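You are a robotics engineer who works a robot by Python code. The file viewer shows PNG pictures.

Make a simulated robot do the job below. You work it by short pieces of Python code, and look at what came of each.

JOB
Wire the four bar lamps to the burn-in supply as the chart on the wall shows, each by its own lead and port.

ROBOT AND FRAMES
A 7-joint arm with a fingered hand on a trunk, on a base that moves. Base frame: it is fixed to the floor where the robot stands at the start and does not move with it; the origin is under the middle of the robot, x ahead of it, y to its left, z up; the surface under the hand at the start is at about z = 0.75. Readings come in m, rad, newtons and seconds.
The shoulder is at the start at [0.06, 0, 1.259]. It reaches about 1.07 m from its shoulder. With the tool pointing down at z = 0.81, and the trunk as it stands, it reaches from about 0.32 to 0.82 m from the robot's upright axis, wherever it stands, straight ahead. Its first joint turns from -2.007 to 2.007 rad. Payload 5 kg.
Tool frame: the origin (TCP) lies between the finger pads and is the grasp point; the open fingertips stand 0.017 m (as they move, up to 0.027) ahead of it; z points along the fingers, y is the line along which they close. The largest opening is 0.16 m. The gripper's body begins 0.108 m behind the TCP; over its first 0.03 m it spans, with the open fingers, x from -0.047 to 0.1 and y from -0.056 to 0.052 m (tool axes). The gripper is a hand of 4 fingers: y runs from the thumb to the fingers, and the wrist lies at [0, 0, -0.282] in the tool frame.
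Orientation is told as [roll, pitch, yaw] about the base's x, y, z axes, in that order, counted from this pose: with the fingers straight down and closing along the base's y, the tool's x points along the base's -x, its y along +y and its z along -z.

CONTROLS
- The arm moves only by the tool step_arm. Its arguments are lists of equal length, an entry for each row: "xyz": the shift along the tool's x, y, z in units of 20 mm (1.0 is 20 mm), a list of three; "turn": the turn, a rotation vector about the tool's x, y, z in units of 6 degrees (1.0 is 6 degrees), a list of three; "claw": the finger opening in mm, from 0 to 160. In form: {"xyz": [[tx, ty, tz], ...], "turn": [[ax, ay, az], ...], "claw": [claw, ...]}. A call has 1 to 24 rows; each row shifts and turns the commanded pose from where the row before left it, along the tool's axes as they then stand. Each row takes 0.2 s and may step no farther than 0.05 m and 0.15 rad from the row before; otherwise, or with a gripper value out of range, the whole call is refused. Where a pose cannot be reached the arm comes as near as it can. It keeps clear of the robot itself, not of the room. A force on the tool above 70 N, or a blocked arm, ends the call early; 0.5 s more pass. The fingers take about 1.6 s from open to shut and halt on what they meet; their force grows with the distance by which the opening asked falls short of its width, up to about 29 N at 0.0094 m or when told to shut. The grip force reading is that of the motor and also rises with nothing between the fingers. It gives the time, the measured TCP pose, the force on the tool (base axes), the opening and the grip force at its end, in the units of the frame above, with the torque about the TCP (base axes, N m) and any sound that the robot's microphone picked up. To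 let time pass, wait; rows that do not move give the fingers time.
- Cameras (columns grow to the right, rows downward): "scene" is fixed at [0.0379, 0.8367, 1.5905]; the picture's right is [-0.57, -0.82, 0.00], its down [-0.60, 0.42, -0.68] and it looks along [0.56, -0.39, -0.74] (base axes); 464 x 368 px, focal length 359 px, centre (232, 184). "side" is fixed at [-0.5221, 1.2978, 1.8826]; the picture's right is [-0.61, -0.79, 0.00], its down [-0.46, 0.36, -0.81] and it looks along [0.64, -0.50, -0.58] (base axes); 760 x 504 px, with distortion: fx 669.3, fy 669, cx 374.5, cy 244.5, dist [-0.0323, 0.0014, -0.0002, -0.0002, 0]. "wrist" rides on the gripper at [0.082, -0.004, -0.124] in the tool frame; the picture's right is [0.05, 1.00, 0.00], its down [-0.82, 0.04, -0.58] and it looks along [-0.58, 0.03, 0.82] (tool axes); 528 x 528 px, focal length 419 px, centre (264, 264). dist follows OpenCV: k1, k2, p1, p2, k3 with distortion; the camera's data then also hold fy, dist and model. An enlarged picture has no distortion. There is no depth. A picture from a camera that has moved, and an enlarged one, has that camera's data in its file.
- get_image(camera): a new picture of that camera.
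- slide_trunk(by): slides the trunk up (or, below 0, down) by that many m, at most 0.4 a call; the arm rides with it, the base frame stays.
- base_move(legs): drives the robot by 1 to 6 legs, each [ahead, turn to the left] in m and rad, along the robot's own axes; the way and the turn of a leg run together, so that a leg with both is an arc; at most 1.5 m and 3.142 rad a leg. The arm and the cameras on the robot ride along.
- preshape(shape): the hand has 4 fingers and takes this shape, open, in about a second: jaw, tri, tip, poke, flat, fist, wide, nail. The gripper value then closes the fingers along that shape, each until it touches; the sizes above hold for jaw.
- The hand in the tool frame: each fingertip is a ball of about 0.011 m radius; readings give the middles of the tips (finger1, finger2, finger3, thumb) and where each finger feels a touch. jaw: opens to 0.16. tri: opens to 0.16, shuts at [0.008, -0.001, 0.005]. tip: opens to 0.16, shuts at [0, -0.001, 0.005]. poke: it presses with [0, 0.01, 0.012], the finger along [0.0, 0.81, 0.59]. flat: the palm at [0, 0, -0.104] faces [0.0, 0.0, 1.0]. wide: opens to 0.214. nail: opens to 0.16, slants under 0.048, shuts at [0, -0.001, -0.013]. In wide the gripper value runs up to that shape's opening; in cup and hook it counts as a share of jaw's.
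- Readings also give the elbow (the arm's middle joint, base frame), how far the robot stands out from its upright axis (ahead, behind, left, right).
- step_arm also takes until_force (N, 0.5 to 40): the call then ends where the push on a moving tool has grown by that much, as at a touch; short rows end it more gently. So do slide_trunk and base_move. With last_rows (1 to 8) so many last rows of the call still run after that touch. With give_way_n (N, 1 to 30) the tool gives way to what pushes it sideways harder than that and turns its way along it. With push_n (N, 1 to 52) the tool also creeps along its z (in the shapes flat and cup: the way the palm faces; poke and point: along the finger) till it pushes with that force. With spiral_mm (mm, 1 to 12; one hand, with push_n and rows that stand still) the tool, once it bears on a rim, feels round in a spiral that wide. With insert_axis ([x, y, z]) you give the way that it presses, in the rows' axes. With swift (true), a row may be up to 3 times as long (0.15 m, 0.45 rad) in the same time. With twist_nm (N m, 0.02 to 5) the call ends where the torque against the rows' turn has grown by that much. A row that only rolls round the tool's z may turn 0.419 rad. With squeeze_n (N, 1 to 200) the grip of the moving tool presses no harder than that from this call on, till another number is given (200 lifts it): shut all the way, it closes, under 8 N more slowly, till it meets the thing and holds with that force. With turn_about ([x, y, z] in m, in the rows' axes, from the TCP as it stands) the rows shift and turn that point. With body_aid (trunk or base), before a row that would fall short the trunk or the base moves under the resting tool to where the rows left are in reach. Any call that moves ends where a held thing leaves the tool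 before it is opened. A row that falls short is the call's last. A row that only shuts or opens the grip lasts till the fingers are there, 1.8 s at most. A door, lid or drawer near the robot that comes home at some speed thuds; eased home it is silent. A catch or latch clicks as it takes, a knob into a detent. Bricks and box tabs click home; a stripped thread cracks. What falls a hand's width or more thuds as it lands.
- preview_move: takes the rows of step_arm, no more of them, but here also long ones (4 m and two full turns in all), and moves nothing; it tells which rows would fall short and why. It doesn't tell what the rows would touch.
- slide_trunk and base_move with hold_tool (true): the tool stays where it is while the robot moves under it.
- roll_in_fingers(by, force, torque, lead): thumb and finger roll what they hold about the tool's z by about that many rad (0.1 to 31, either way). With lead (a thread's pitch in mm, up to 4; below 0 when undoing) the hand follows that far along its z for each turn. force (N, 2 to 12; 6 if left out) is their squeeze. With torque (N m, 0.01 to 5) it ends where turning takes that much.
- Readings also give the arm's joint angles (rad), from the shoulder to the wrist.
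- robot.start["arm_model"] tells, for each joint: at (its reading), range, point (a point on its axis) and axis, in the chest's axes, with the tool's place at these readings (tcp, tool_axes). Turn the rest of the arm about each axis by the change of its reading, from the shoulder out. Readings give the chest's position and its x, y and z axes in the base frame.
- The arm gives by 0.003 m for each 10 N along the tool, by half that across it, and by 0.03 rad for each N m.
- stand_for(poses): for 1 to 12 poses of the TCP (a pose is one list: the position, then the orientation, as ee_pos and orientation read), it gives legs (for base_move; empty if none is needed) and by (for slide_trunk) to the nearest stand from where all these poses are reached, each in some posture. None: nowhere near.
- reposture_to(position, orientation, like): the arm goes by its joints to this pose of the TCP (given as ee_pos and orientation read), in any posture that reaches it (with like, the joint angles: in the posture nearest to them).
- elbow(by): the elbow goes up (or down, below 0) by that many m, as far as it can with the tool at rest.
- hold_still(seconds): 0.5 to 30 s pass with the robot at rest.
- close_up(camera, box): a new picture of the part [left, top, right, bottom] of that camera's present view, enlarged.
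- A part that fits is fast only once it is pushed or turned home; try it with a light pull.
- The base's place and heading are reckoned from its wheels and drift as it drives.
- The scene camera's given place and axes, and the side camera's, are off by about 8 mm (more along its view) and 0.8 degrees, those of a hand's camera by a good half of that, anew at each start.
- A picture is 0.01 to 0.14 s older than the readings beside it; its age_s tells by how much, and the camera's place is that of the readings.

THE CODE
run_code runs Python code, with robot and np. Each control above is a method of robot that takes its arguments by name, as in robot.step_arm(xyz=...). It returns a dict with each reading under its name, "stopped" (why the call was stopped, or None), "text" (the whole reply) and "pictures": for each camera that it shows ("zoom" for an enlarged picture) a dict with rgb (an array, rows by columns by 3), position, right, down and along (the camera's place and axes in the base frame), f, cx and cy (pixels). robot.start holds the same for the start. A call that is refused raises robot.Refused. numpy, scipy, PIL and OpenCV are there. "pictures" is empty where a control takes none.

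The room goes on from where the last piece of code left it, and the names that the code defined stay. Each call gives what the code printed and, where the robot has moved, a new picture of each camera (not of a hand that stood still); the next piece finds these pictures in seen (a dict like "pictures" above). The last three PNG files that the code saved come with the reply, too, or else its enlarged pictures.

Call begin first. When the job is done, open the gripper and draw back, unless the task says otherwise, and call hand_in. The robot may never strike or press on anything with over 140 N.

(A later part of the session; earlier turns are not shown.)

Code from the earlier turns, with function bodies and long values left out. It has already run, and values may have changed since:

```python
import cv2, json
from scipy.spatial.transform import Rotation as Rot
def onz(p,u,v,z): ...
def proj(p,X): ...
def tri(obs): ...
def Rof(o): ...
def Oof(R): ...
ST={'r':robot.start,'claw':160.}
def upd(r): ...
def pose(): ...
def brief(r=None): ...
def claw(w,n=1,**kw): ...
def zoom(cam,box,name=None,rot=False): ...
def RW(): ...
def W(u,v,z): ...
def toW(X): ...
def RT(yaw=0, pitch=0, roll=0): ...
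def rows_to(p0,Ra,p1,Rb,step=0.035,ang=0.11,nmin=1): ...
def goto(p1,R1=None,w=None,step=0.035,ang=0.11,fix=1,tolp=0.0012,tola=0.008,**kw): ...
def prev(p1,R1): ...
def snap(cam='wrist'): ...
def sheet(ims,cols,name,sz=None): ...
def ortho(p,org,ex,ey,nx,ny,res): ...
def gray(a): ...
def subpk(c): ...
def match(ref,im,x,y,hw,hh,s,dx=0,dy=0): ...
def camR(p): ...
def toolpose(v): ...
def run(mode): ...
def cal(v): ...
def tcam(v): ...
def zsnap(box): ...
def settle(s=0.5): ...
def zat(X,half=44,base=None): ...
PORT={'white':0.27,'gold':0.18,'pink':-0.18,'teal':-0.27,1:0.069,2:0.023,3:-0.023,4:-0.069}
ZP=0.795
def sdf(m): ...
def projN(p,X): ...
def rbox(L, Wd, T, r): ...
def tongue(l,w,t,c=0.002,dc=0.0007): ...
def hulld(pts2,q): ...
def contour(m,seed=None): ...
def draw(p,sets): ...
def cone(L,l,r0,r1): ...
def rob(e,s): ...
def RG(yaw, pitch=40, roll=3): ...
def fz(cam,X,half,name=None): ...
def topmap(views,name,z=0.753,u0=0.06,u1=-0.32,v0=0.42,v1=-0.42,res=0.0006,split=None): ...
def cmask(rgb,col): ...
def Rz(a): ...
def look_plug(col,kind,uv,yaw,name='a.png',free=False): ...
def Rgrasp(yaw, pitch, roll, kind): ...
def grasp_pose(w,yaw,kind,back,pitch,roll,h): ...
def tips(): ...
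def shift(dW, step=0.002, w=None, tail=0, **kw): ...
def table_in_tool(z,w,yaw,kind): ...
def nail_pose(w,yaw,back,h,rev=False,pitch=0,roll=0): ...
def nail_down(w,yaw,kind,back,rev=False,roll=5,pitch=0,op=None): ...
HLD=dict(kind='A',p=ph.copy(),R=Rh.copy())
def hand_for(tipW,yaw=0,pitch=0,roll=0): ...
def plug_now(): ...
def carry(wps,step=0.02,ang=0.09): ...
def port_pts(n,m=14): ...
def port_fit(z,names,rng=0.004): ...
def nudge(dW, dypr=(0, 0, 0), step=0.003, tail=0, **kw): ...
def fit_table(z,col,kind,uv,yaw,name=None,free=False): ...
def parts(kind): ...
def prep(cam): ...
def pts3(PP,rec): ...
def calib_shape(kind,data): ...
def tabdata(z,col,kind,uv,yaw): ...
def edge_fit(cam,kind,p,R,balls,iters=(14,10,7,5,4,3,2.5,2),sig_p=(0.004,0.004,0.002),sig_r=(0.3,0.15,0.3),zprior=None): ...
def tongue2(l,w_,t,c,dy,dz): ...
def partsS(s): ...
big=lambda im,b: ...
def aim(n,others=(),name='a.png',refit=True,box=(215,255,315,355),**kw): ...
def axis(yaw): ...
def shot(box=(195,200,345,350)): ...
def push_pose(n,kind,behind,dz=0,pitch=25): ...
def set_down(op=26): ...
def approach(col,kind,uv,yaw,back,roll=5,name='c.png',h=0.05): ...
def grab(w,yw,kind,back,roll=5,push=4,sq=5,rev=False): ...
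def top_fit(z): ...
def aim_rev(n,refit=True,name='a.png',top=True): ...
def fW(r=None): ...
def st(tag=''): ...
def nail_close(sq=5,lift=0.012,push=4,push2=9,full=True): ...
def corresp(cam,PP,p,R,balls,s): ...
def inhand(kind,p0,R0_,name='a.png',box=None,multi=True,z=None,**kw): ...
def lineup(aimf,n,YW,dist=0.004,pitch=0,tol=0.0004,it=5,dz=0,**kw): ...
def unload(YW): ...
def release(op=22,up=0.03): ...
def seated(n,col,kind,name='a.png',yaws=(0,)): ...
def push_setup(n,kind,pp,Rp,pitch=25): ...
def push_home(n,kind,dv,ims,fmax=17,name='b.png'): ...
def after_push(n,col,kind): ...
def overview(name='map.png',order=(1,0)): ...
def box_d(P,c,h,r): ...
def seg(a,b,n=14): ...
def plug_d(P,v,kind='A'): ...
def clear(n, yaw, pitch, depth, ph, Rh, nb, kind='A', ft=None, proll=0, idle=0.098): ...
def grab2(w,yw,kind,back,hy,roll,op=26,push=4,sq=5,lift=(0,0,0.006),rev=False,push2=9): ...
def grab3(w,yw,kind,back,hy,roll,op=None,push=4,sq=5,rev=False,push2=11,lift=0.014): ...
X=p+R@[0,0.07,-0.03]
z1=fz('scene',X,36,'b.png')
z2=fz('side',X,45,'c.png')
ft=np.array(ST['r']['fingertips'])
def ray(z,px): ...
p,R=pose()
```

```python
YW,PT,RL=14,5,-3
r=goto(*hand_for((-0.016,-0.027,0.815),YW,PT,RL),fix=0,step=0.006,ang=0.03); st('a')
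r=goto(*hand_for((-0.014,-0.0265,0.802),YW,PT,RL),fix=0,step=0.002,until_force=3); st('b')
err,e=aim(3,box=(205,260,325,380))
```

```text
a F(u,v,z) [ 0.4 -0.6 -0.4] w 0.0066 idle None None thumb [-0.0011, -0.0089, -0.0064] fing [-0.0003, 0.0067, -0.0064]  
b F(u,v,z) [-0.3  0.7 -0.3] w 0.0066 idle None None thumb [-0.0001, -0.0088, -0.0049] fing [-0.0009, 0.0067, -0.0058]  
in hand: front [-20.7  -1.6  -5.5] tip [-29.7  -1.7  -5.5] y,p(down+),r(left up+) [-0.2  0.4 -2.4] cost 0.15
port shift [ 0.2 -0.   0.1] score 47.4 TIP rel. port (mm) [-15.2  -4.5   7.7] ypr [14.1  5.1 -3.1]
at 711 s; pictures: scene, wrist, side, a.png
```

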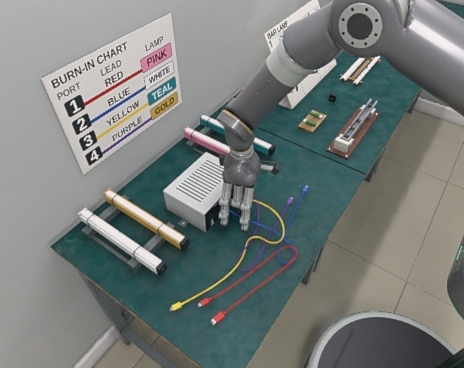

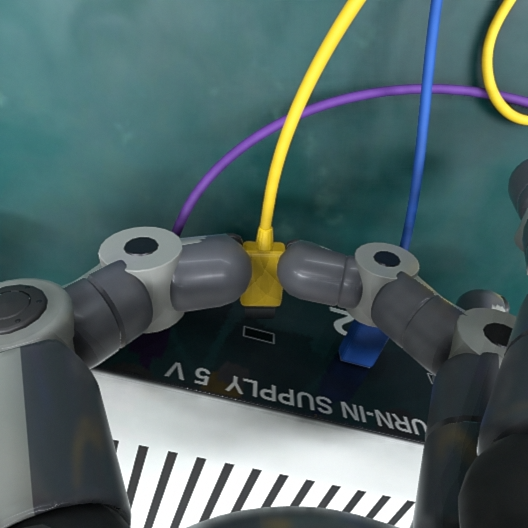

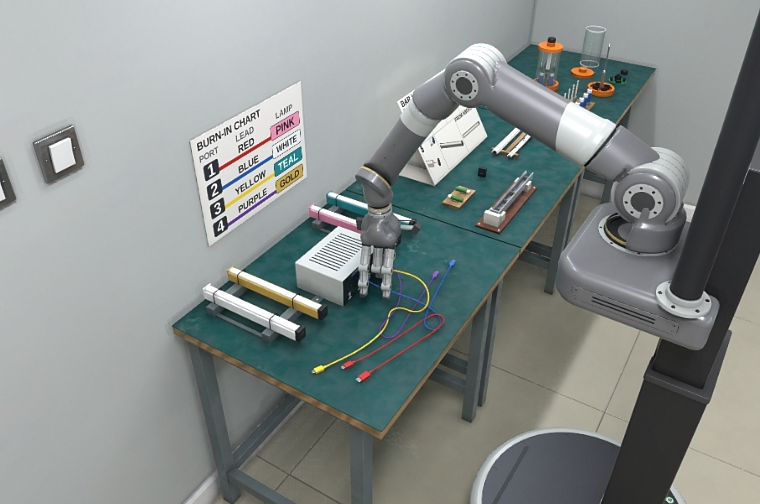

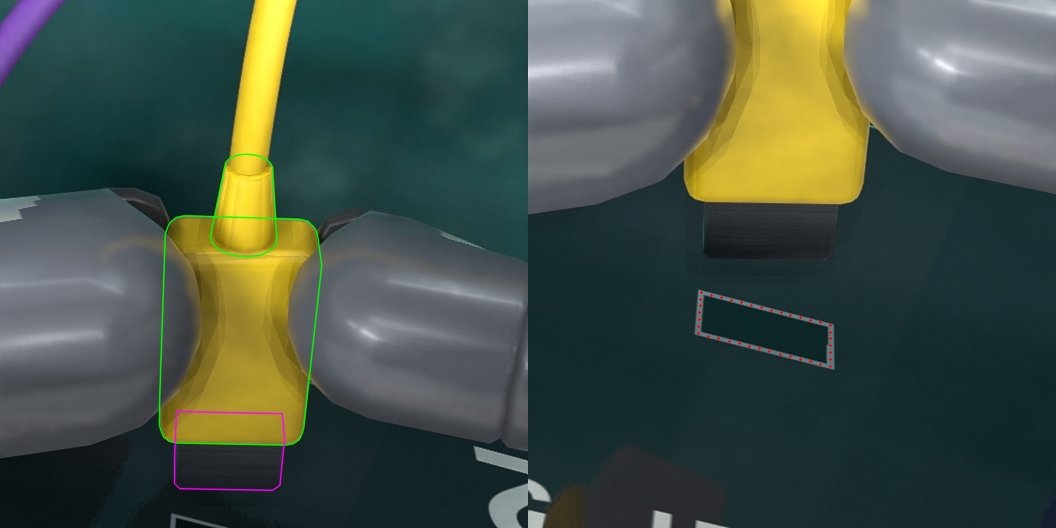

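```python
r=nudge([0.011,0.0032,0],step=0.002,tail=1); st('fwd')
err,e=aim(3,refit=False)
for i in range(6):
    dz=min(0.0015,err[2]); 
    if dz<0.0003: break
    r=nudge([0,0,-dz],step=0.001,tail=3); st('down'); err,e=aim(3,refit=False)
    if np.linalg.norm(fW())>3: break
print(ST['r'].get('touch'))
```

```text
fwd F(u,v,z) [-0.1 -0.6 -0.6] w 0.0066 idle None None thumb [-0.0009, -0.0095, -0.0051] fing [-0.0002, 0.0071, -0.0058]  
port shift [ 0.1  0.2 -0.3] score 31.1 TIP rel. port (mm) [-5.9 -1.1  6.1] ypr [14.1  5.1 -3.2]
down F(u,v,z) [ 0.2  0.  -0.1] w 0.0066 idle None None thumb [-0.0013, -0.0095, -0.0058] fing [0.0001, 0.0066, -0.0053]  
port shift [ 0.1 -0.1  0.8] score 28.7 TIP rel. port (mm) [-4.6 -0.4  4.5] ypr [14.1  5.1 -3.1]
down F(u,v,z) [ 0.2 -0.3 -0.1] w 0.0066 idle None None thumb [-0.0007, -0.0095, -0.0052] fing [0.0001, 0.007, -0.0062]  
port shift [-0.1  0.2 -0.1] score 31.8 TIP rel. port (mm) [-5.1 -0.4  4.1] ypr [14.2  5.1 -3.1]
down F(u,v,z) [ 0.   0.1 -0.2] w 0.0066 idle None None thumb [-0.001, -0.0092, -0.0051] fing [-0.0001, 0.006, -0.0063]  
port shift [0.1 1.  0.3] score 35.5 TIP rel. port (mm) [-4.8 -0.3  2.6] ypr [14.1  5.1 -3.2]
down F(u,v,z) [ 0.2 -0.1  0.1] w 0.0066 idle None None thumb [-0.0011, -0.0091, -0.0052] fing [0.0, 0.007, -0.006]  
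port shift [ 0.1 -0.5  0.3] score 40.8 TIP rel. port (mm) [-5.  -0.5  0.9] ypr [14.1  5.1 -3.1]
down F(u,v,z) [-0.4  0.3  0.6] w 0.0066 idle None None thumb [-0.0011, -0.0097, -0.0047] fing [-0.0001, 0.0066, -0.0065]  
port shift [-0.2  0.2  0.4] score 40.9 TIP rel. port (mm) [-5.2 -0.2  0.6] ypr [14.2  5.3 -2.7]
down F(u,v,z) [-0.2  0.3  0.2] w 0.0066 idle None None thumb [-0.0007, -0.0103, -0.0053] fing [0.0001, 0.0068, -0.0063]  
port shift [ 0.   0.8 -0.3] score 42.4 TIP rel. port (mm) [-5.6 -0.  -0.3] ypr [14.1  5.3 -2.6]
[None, [0.0004, 0.0072, -0.0055], None, [-0.001, -0.0099, -0.0057]]
at 722 s; pictures: scene, wrist, side, a.png
```

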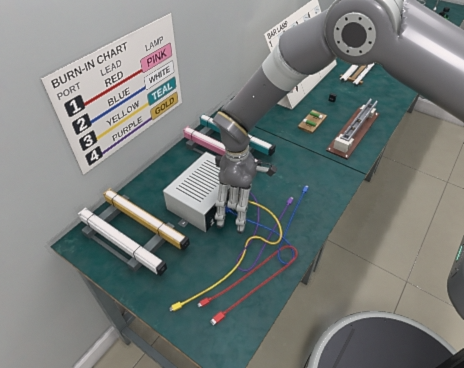

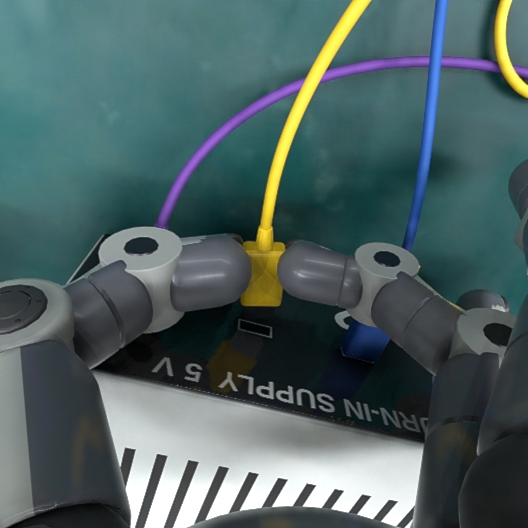

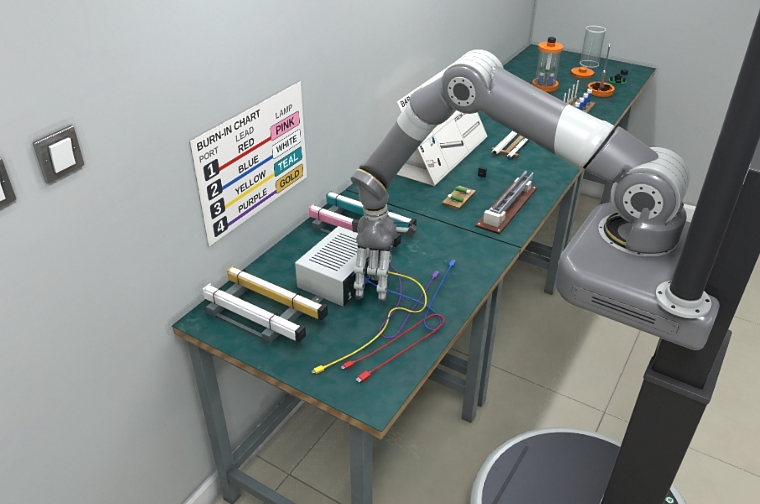

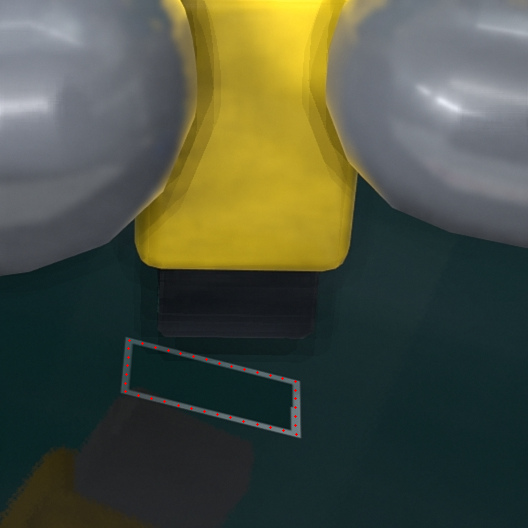

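```python
r=nudge([0.0015,-0.0008,0.0003],step=0.001,tail=2); st('fwd')
for i in range(3):
    r=nudge([0,0,0],(0,-1.5,0),tail=4); st('pitch'); print('   T',ST['r']['ft_torque']); err,e=aim(3,refit=False)
    if np.linalg.norm(fW())>1.6: break
```

```text
fwd F(u,v,z) [ 0.2  0.1 -0.4] w 0.0066 idle None None thumb [-0.0011, -0.0091, -0.0047] fing [0.0, 0.0073, -0.0063]  
pitch F(u,v,z) [0.1 0.3 0.6] w 0.0066 idle None None thumb [-0.0008, -0.0104, -0.0047] fing [-0.0003, 0.0072, -0.0066]  
   T [-0.02, 0.01, 0.01]
port shift [-0.1  0.2 -1.1] score 35.3 TIP rel. port (mm) [-3.4 -0.8  0.5] ypr [14.1  3.7 -3.1]
pitch F(u,v,z) [-0.5  0.6  1.2] w 0.0066 idle None None thumb [-0.0013, -0.0108, -0.0055] fing [-0.0001, 0.0072, -0.0057]  
   T [-0.02, -0.01, -0.02]
port shift [-0.1  0.2 -0.2] score 30.8 TIP rel. port (mm) [-2.3 -1.8  0.5] ypr [14.   2.2 -3.5]
pitch F(u,v,z) [0.1 0.2 0.8] w 0.0066 idle None None thumb [-0.0008, -0.0103, -0.005] fing [0.0007, 0.0069, -0.0061]  
   T [-0.02, -0.04, 0.0]
port shift [-0.2  0.1 -0.3] score 37.3 TIP rel. port (mm) [-3.4 -1.2  0.6] ypr [14.   1.1 -4. ]
at 728 s; pictures: scene, wrist, side, a.png
```

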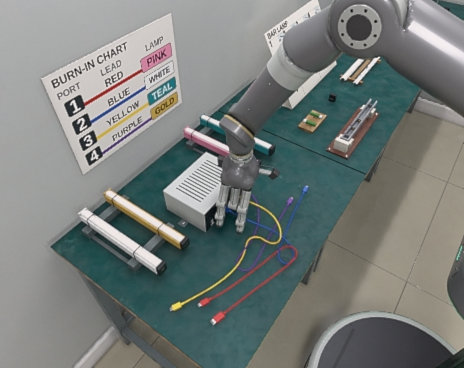

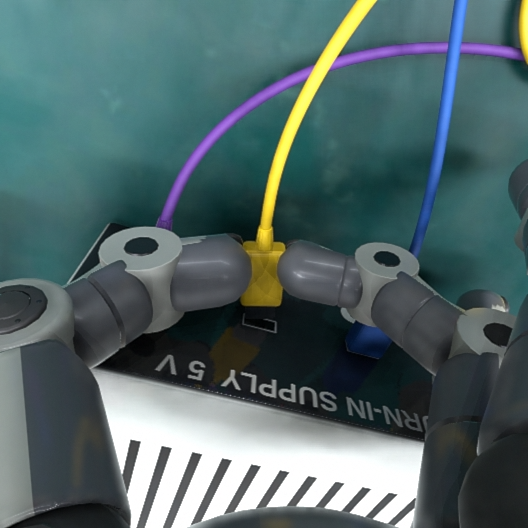

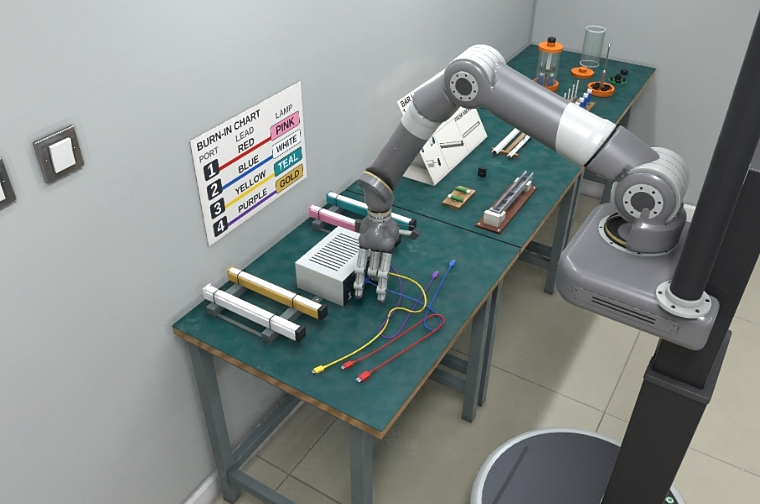

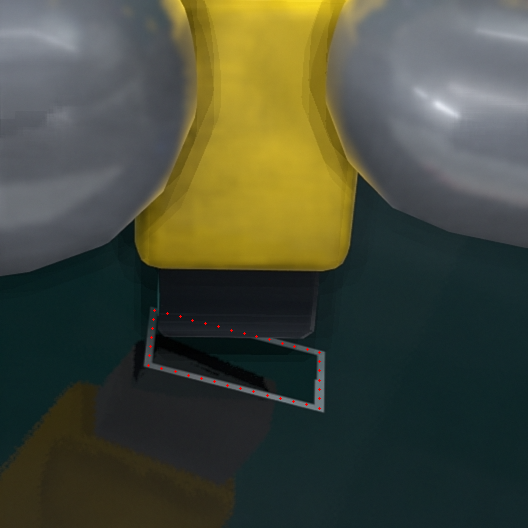

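```python
YW=12.5; tgt=np.array([YW,2.5,-2.5])
for i in range(5):
    want=np.array([err[0],(err[0]-0.001)*np.tan(np.radians(YW)),0.0002]); d=want-err; de=tgt-e
    if abs(d).max()<0.00035 and abs(de).max()<0.6: break
    r=nudge(d,de*(abs(de)>0.35),step=0.001,tail=2); st('adj'); err,e=aim(3,refit=False)
ims=[shot((205,225,325,345))]
for i in range(5):
    r=shift(0.0014*axis(YW),0.0007,tail=3); st(i); ims.append(shot((205,225,325,345))); print('   tip',np.round((plug_now()[0]-[0,PORT[3],ZP])*1000,1))
    if abs(fW()[0])>5: break
sheet(ims,3,'b.png')
```

```text
adj F(u,v,z) [-0.1  0.5  1.2] w 0.0066 idle None None thumb [-0.0012, -0.0111, -0.0051] fing [-0.0001, 0.0069, -0.0056]  
port shift [ 0.1  0.5 -0.6] score 38.3 TIP rel. port (mm) [-4.  -0.9  0.5] ypr [12.5  2.  -2.1]
0 F(u,v,z) [-0.6  0.6  1.4] w 0.0066 idle None None thumb [-0.0018, -0.0108, -0.0057] fing [-0.0002, 0.0067, -0.0057]  
   tip [-4.  -0.8  0.5]
1 F(u,v,z) [-0.8  0.9  2.2] w 0.0066 idle None None thumb [-0.0003, -0.0114, -0.0053] fing [0.0004, 0.0068, -0.0056]  
   tip [-2.1 -1.  -0.6]
2 F(u,v,z) [-2.5  0.3  1. ] w 0.0064 idle None None thumb [-0.0003, -0.011, -0.004] fing [-0.0006, 0.0064, -0.0049]  
   tip [ 0.5 -0.9  0.6]
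3 F(u,v,z) [-4.1  0.5  1.1] w 0.0065 idle None None thumb [-0.0003, -0.0114, -0.0046] fing [-0.0005, 0.0073, -0.0048]  
   tip [ 1.1 -0.8  0.6]
4 F(u,v,z) [-5.1  0.4  1.2] w 0.0065 idle None None thumb [0.0006, -0.0111, -0.0045] fing [-0.0013, 0.0066, -0.0048]  
   tip [ 1.1  1.3 -0.5]
at 735 s; pictures: scene, wrist, side, a.png, b.png
```

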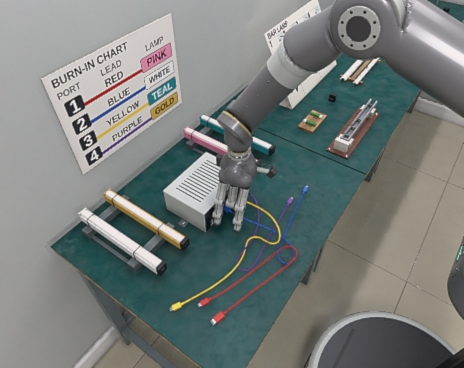

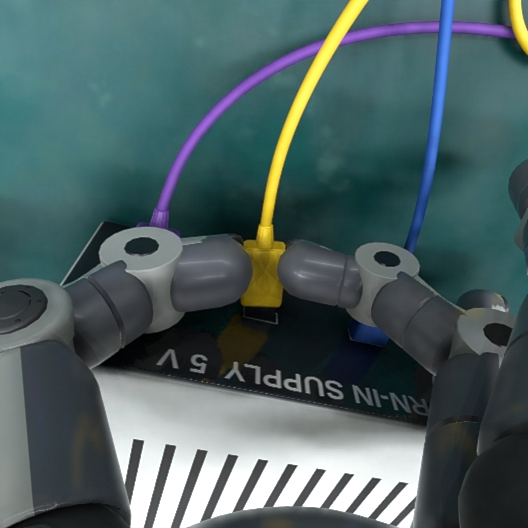

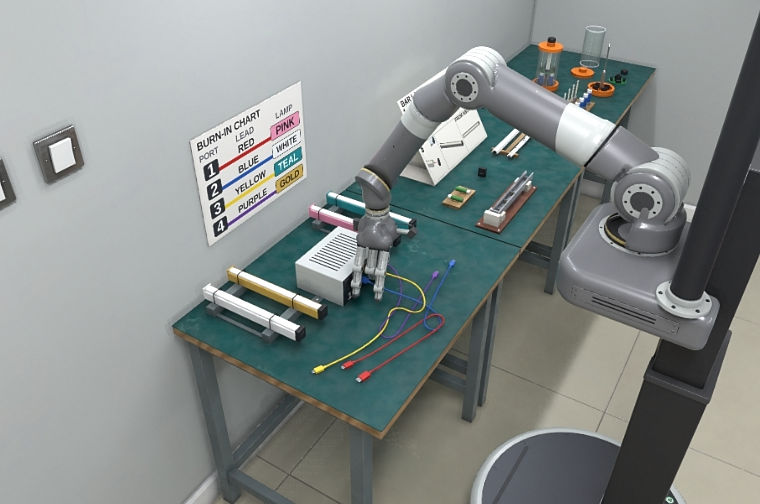

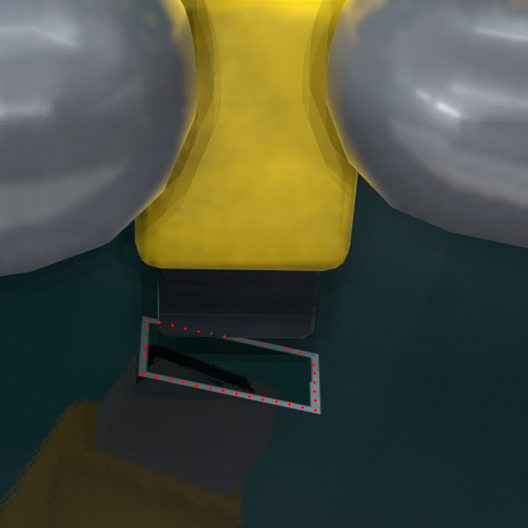

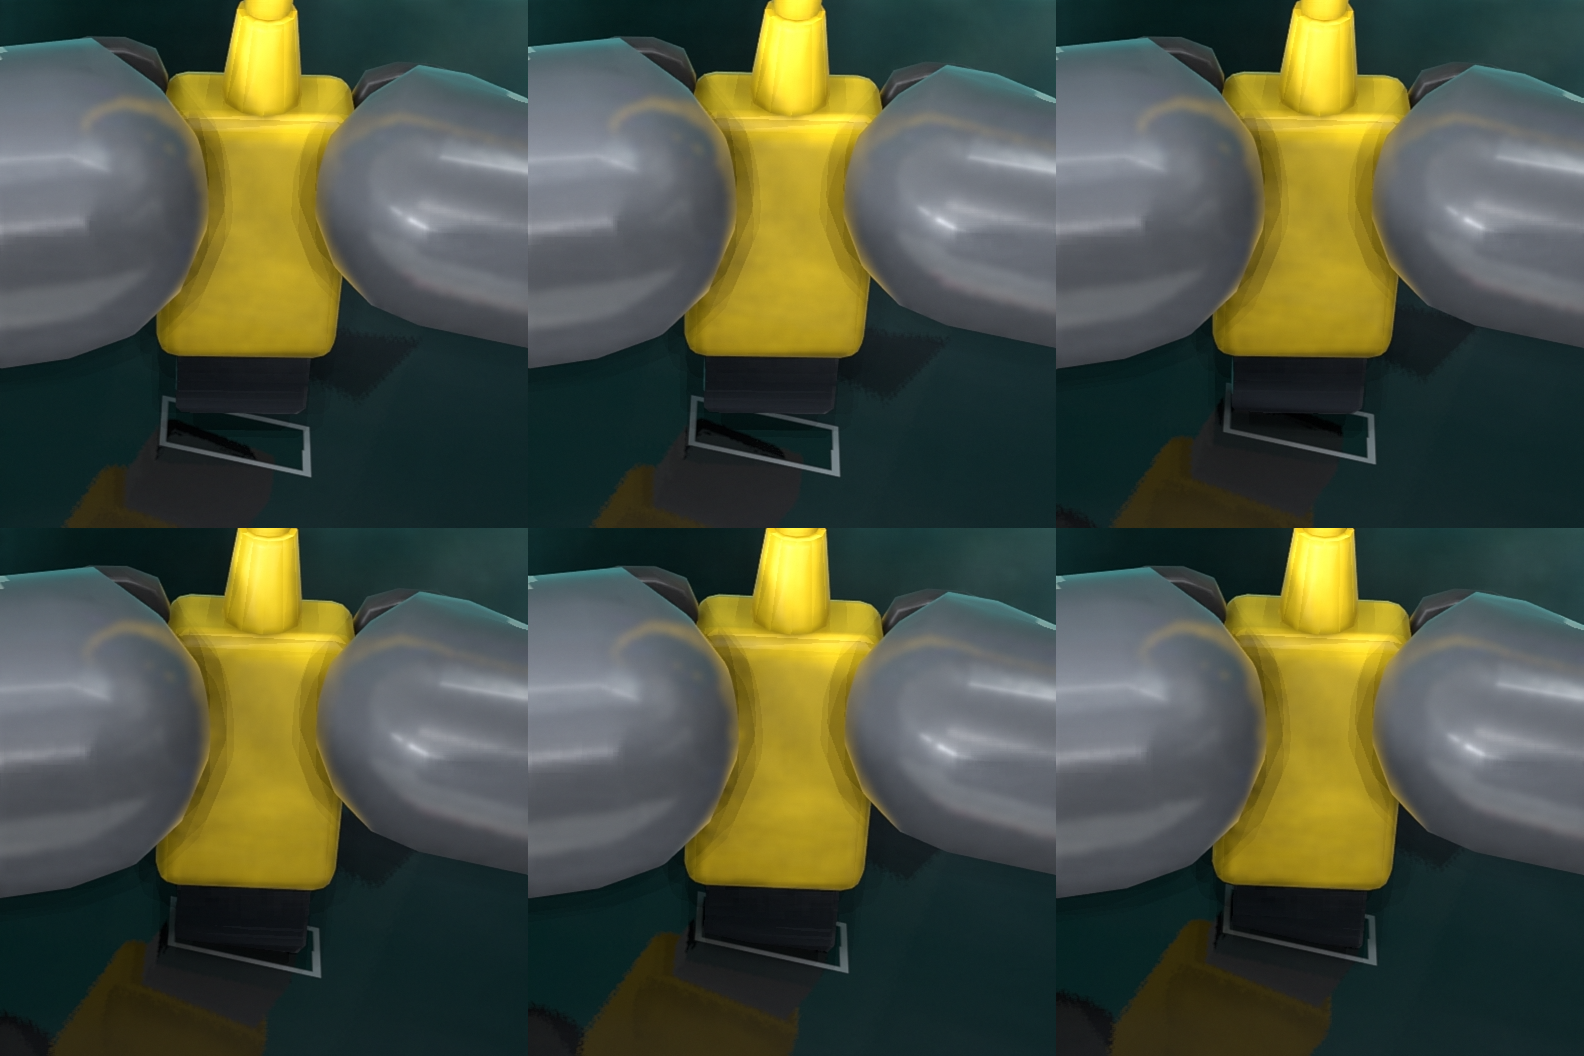

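```python
ims=[]
for i in range(6):
    r=shift(0.0013*axis(8),0.0007,tail=3); st(i); ims.append(shot((205,225,325,345))); print('   tip',np.round((plug_now()[0]-[0,PORT[3],ZP])*1000,1),'T',ST['r']['ft_torque'])
    if abs(fW()[0])>10.5 or r['stopped']: break
sheet(ims,3,'b.png')
```

```text
0 F(u,v,z) [-7.6 -0.9  3.6] w 0.0065 idle None None thumb [0.0003, -0.0119, -0.0049] fing [-0.0012, 0.0068, -0.0051]  
   tip [ 1.7  1.5 -0.7] T [0.01, -0.17, -0.13]
1 F(u,v,z) [-8.9  0.4  2.3] w 0.0065 idle None None thumb [-0.0004, -0.0111, -0.0039] fing [-0.0017, 0.0064, -0.005]  
   tip [2.7 1.2 0.6] T [0.02, -0.19, -0.14]
2 F(u,v,z) [-10.8  -0.7   2.5] w 0.0065 idle None None thumb [0.001, -0.0116, -0.0048] fing [-0.0004, 0.0081, -0.0053]  
   tip [3.  1.3 0.7] T [0.03, -0.19, -0.22]
at 739 s; pictures: scene, wrist, side, b.png
```

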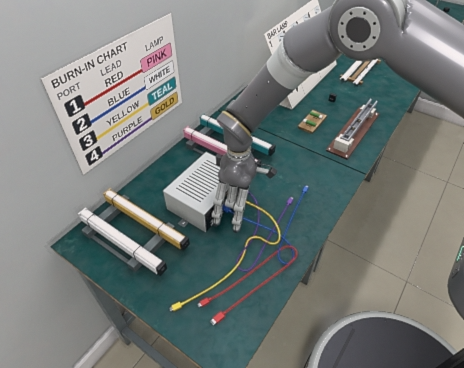

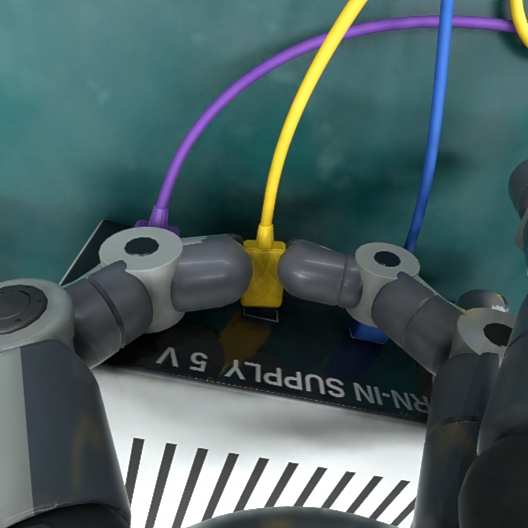

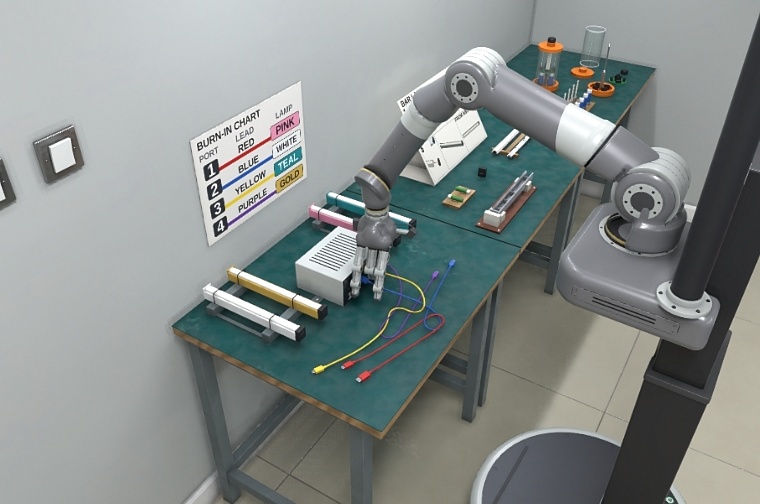

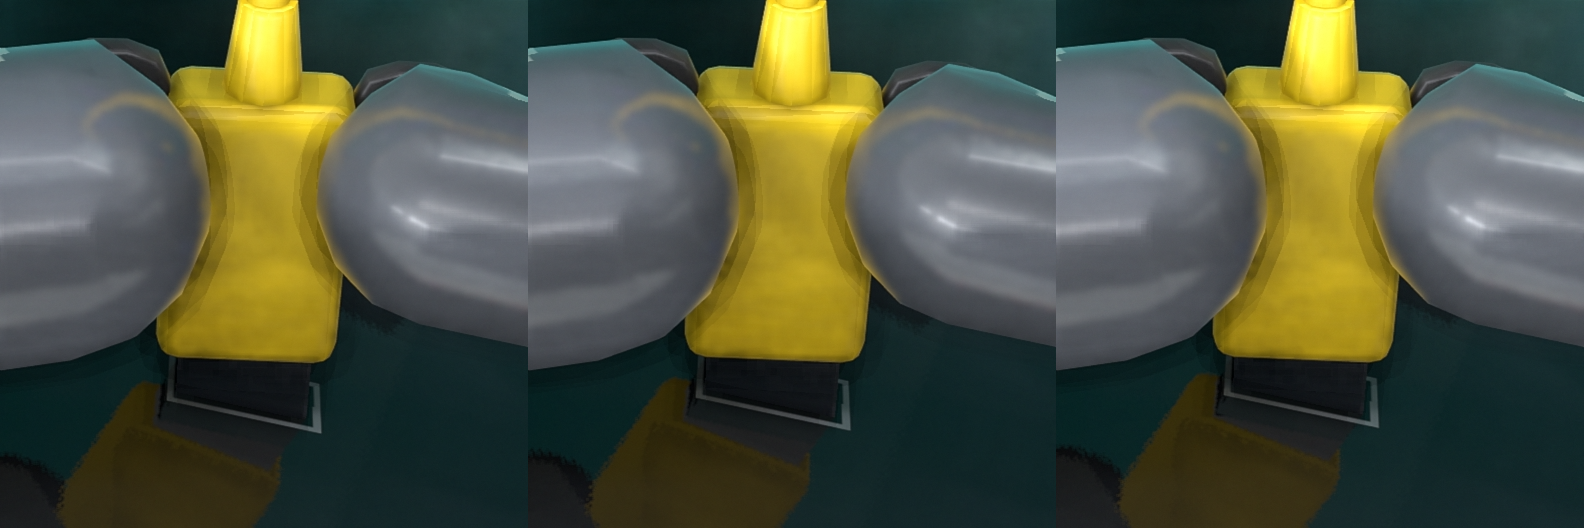

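```python
ims=[]
for i in range(3):
    r=nudge([0,0,0],(-1.3,0,0),tail=3); st(i); ims.append(shot((205,225,325,345))); print('   tip',np.round((plug_now()[0]-[0,PORT[3],ZP])*1000,1),np.round(plug_now()[1],1),'T',ST['r']['ft_torque'])
    if abs(fW()[0])>13 or r['stopped']: break
sheet(ims,3,'b.png')
```

```text
0 F(u,v,z) [-10.    1.    2.2] w 0.0063 idle None [-0.0412, 0.0747, -0.0459] thumb [-0.0007, -0.0116, -0.0036] fing [-0.0021, 0.0071, -0.004]  
   tip [ 2.2  1.2 -0. ] [11.2  1.7 -2.2] T [0.04, -0.19, 0.02]
1 F(u,v,z) [-9.1 -0.1  4. ] w 0.0063 idle None [-0.0401, 0.0752, -0.0451] thumb [-0.0009, -0.011, -0.004] fing [-0.0013, 0.0069, -0.004]  
   tip [ 2.2  1.3 -0.3] [10.5  1.7 -2. ] T [0.01, -0.23, 0.25]
2 F(u,v,z) [-10.7  -1.6   2.7] w 0.0063 idle None [-0.0401, 0.0759, -0.0456] thumb [-0.0009, -0.0109, -0.0049] fing [-0.0011, 0.0066, -0.0043]  
   tip [ 4.3  0.7 -1.5] [ 9.8  1.6 -2.2] T [0.14, -0.39, 0.6]
at 742 s; pictures: scene, wrist, side, b.png
```

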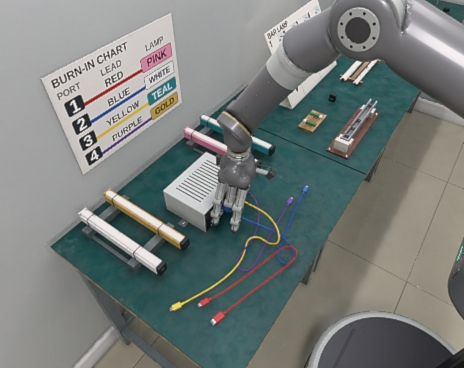

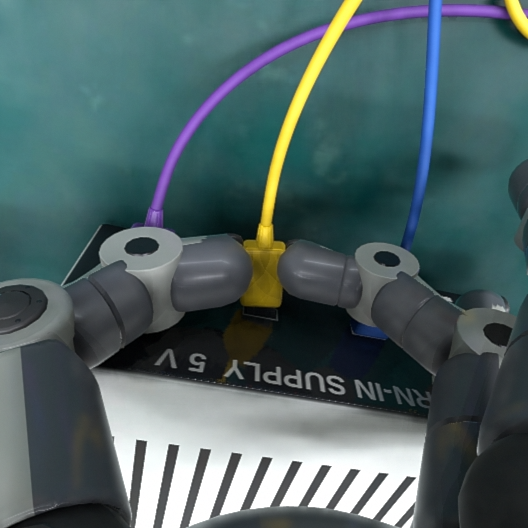

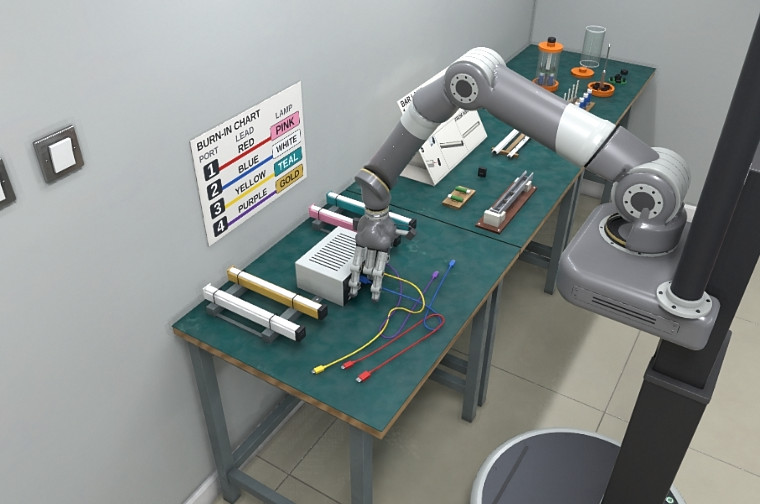

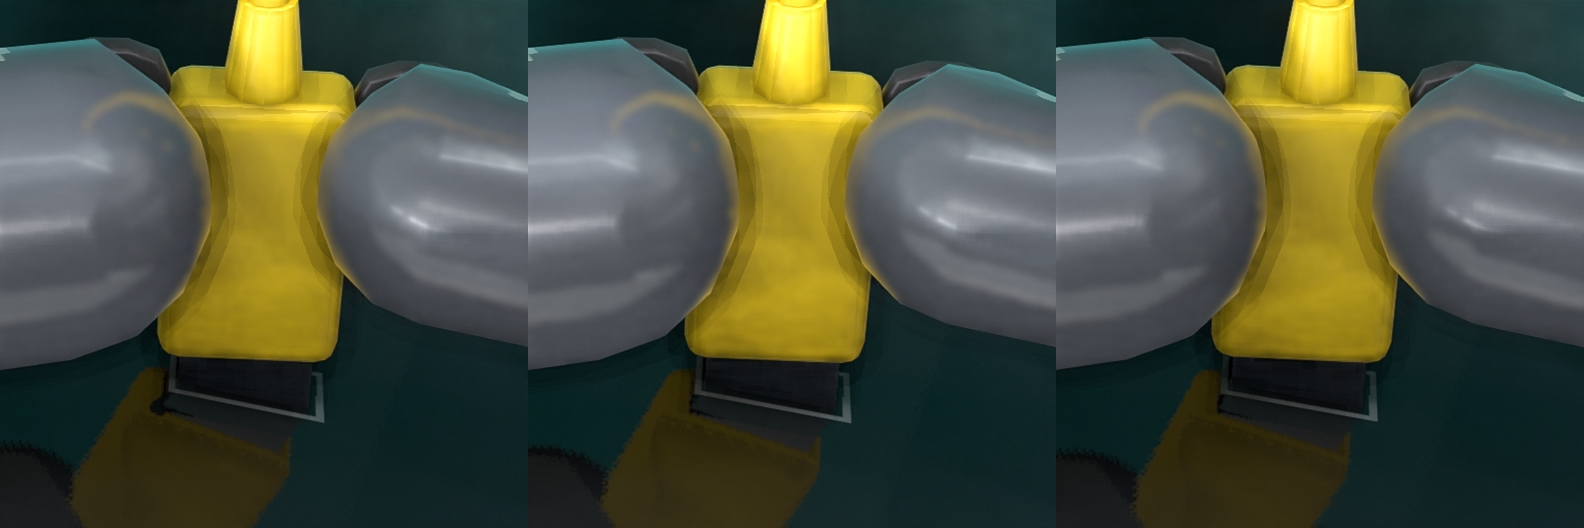

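```python
def lean(dW,dypr,piv=None,step=0.001,tail=3):
    p,R=pose(); c=np.array([0,HLD['p'][1],HLD['p'][2]]) if piv is None else np.array(piv)
    dR=RW()@Rot.from_euler('ZYX',dypr,degrees=True).as_matrix()@RW().T
    R1=dR@R; p1=p+R@c+RW()@np.array(dW,float)-R1@c
    xyz,turn=rows_to(p,R,p1,R1,step,0.012); xyz+=[[0,0,0]]*tail; turn+=[[0,0,0]]*tail
    return upd(robot.step_arm(xyz=xyz,turn=turn,claw=[ST['claw']]*len(xyz)))
def rep(i,n,ims,box=(205,225,325,345)):
    st(i); ims.append(shot(box)); print('   tip',np.round((plug_now()[0]-[0,PORT[n],ZP])*1000,1),np.round(plug_now()[1],1),'T',ST['r']['ft_torque'])
ims=[]
r=nudge([0,0,0],(1.0,0,0),tail=3); rep('yaw',3,ims)
for i in range(2):
    r=lean([0,0,0],(0,-2.2,0)); rep('lean',3,ims)
sheet(ims,3,'b.png')
```

```text
yaw F(u,v,z) [-8.2 -0.9  2.1] w 0.0062 idle None [-0.04, 0.0758, -0.0454] thumb [-0.0001, -0.0114, -0.0036] fing [-0.001, 0.0069, -0.0036]  
   tip [ 4.3  0.7 -1.3] [10.3  1.7 -2.1] T [-0.05, -0.22, 0.28]
lean F(u,v,z) [-8.4 -0.7  1.4] w 0.0062 idle None [-0.0412, 0.0762, -0.0439] thumb [0.0006, -0.0108, -0.0044] fing [-0.0007, 0.0072, -0.004]  
   tip [ 4.5  0.7 -0.9] [ 9.8 -0.  -2.6] T [0.0, -0.1, 0.2]
lean F(u,v,z) [-8.8  0.2  1.9] w 0.006 idle None None thumb [-0.0002, -0.0113, -0.0043] fing [-0.0011, 0.0069, -0.0034]  
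   tip [4.5 1.5 1. ] [ 9.8 -1.9 -2.8] T [-0.1, -0.09, 0.0]
at 746 s; pictures: scene, wrist, side, b.png
```

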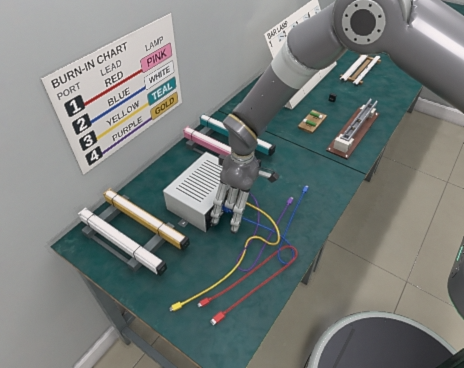

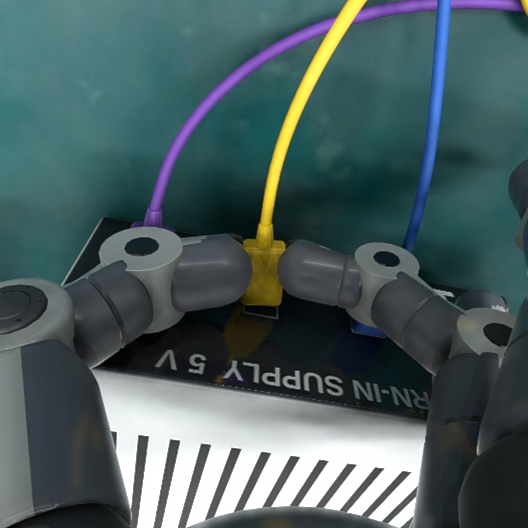

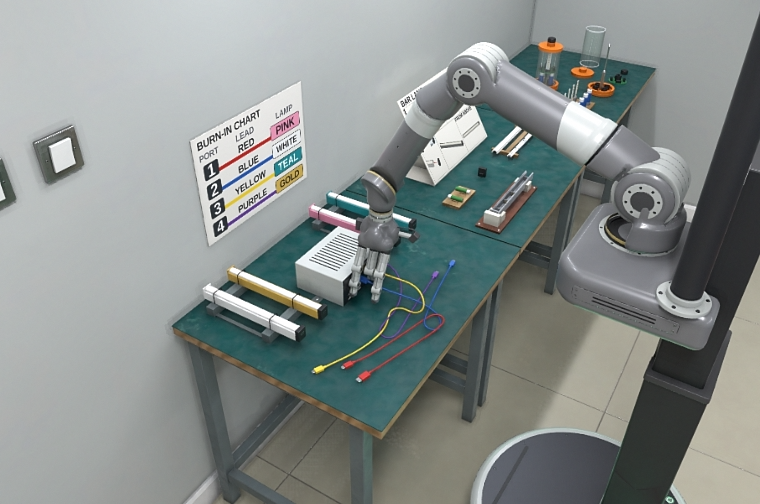

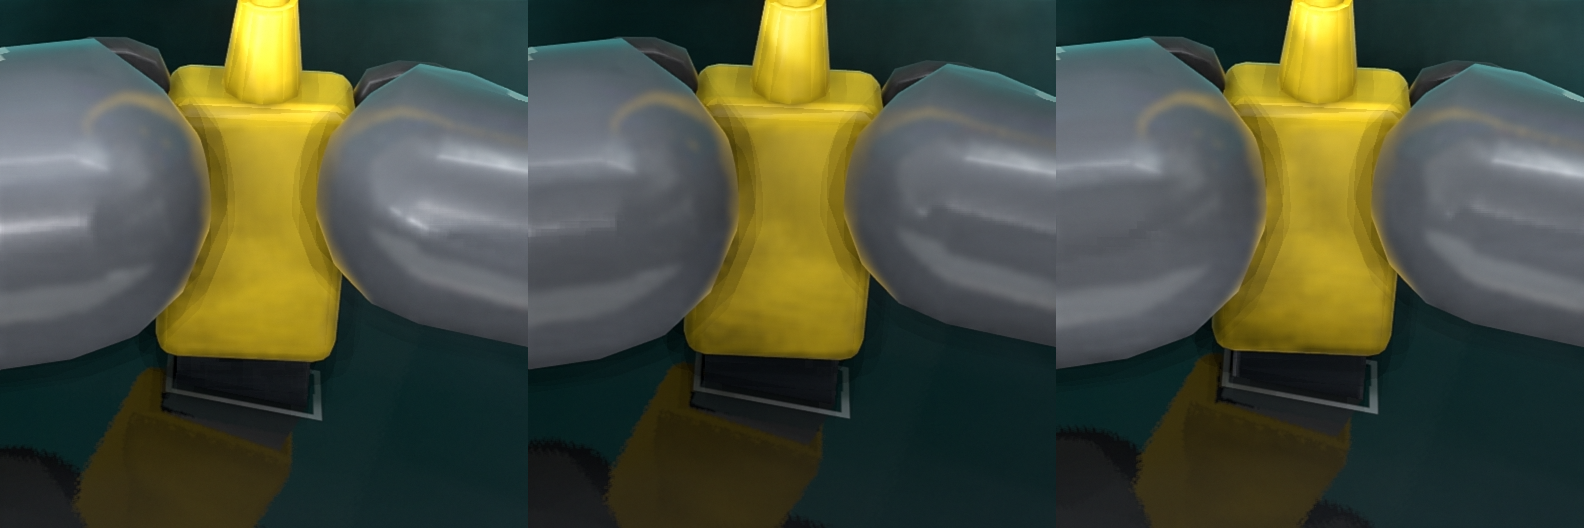

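```python
ims=[]
r=lean([0.0006,0,0],(-0.6,-2.0,0)); rep('lean',3,ims)
for i in range(2):
    if abs(fW()[0])>11: break
    r=lean([0.0011,0,0],(-0.3,-1.0,0)); rep('push',3,ims)
sheet(ims,3,'b.png')
```

```text
lean F(u,v,z) [-9.5 -1.4 -0.1] w 0.0059 idle None None thumb [0.0002, -0.0116, -0.0038] fing [-0.0013, 0.0066, -0.0044]  
   tip [ 2.9 -0.5  2.5] [ 9.3 -3.8 -3.2] T [-0.07, -0.05, 0.0]
push F(u,v,z) [-10.9  -0.2   0.2] w 0.0056 idle None None thumb [-0.0007, -0.0092, -0.0039] fing [-0.0025, 0.0057, -0.0031]  
   tip [ 3.1 -0.6  3.2] [ 9.  -5.1 -3.5] T [0.01, -0.02, 0.08]
push F(u,v,z) [-14.    0.5   2.4] w 0.0056 idle None [-0.0403, 0.0927, 0.0051] thumb [0.0006, -0.0107, -0.0039] fing [-0.0018, 0.0062, -0.0027]  
   tip [ 3.2 -0.7  3.3] [ 8.7 -5.8 -3.6] T [-0.03, -0.06, 0.23]
at 750 s; pictures: scene, wrist, side, b.png
```

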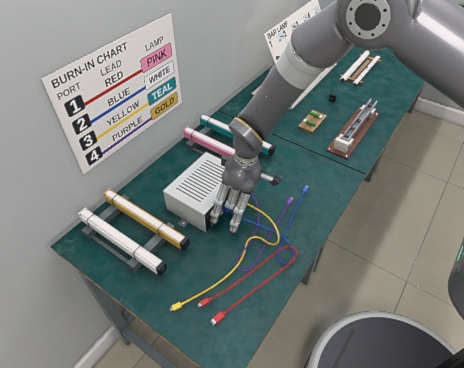

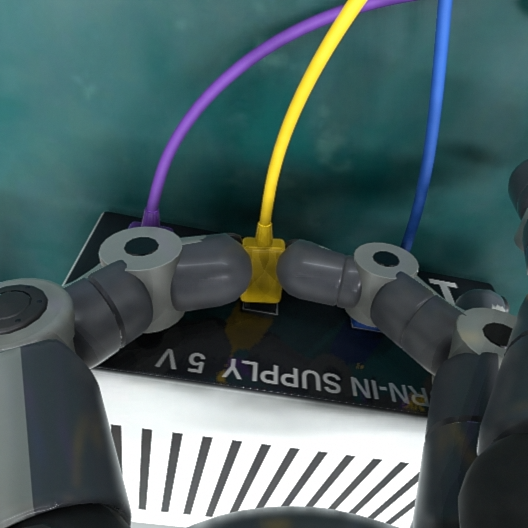

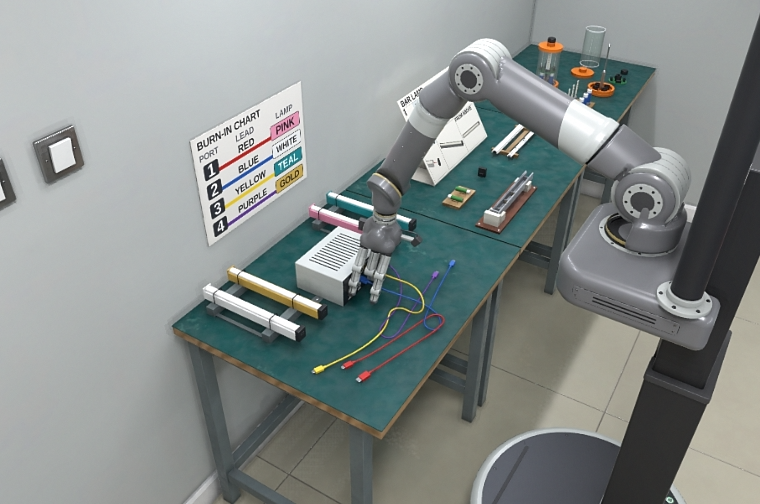

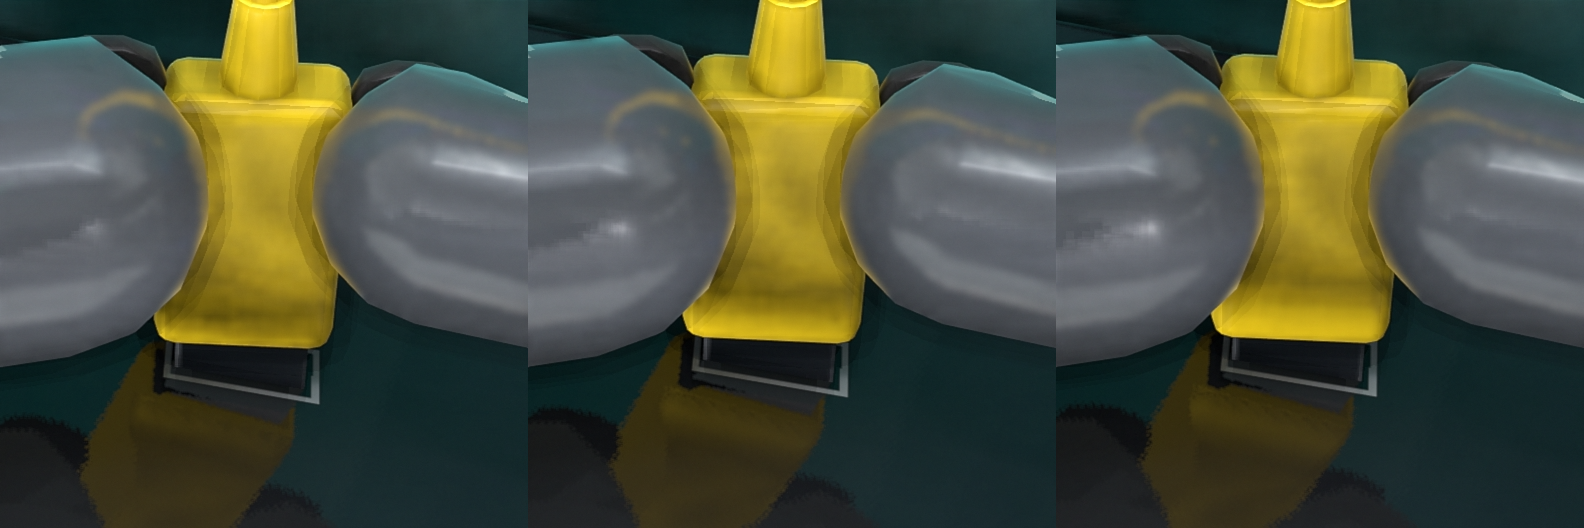

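```python
r=shift([-0.001,0,0],0.001,tail=2); st('ease')
pp,Rp=inhand('A',HLD['p']+[0.001,0,0.001],HLD['R']@Rot.from_euler('y',3,degrees=True).as_matrix(),name=None,multi=True); left=ST['im']
z=cal(zsnap((225,262,305,342))); d,s=port_fit(z,[3],rng=0.003)
tp=z['tpm']-RW()@d; tR=z['tRm']
print('front rel port',np.round((toW(tp+tR@pp)-[0,PORT[3],ZP])*1000,1),'ypr',np.round(Rot.from_matrix(RW().T@tR@Rp).as_euler('ZYX',degrees=True),1),'shift',d*1000,s)
im=z['rgb'].copy()
for q in projN(z,port_pts(3)+RW()@d): cv2.circle(im,(int(q[0]),int(q[1])),1,(255,0,0),-1)
g=np.clip((z['rgb']/255.)**0.5*255,0,255).astype(np.uint8)
sheet([left,im,g],3,'a.png')
```

```text
ease F(u,v,z) [-10.2   0.2   0.4] w 0.0056 idle None [-0.0401, 0.0935, 0.0055] thumb [0.0008, -0.0096, -0.0022] fing [-0.002, 0.0059, -0.0026]  
in hand: front [-20.6  -1.7  -3.4] tip [-29.6  -1.7  -3.5] y,p(down+),r(left up+) [ 0.1 -0.6  0.1] cost 0.25
front rel port [-4.7 -1.1 -0.1] ypr [ 9.1 -6.8 -1.1] shift [-0.0512  0.1168  0.4186] 28.945090512915627
at 750 s; pictures: scene, wrist, side, a.png
```

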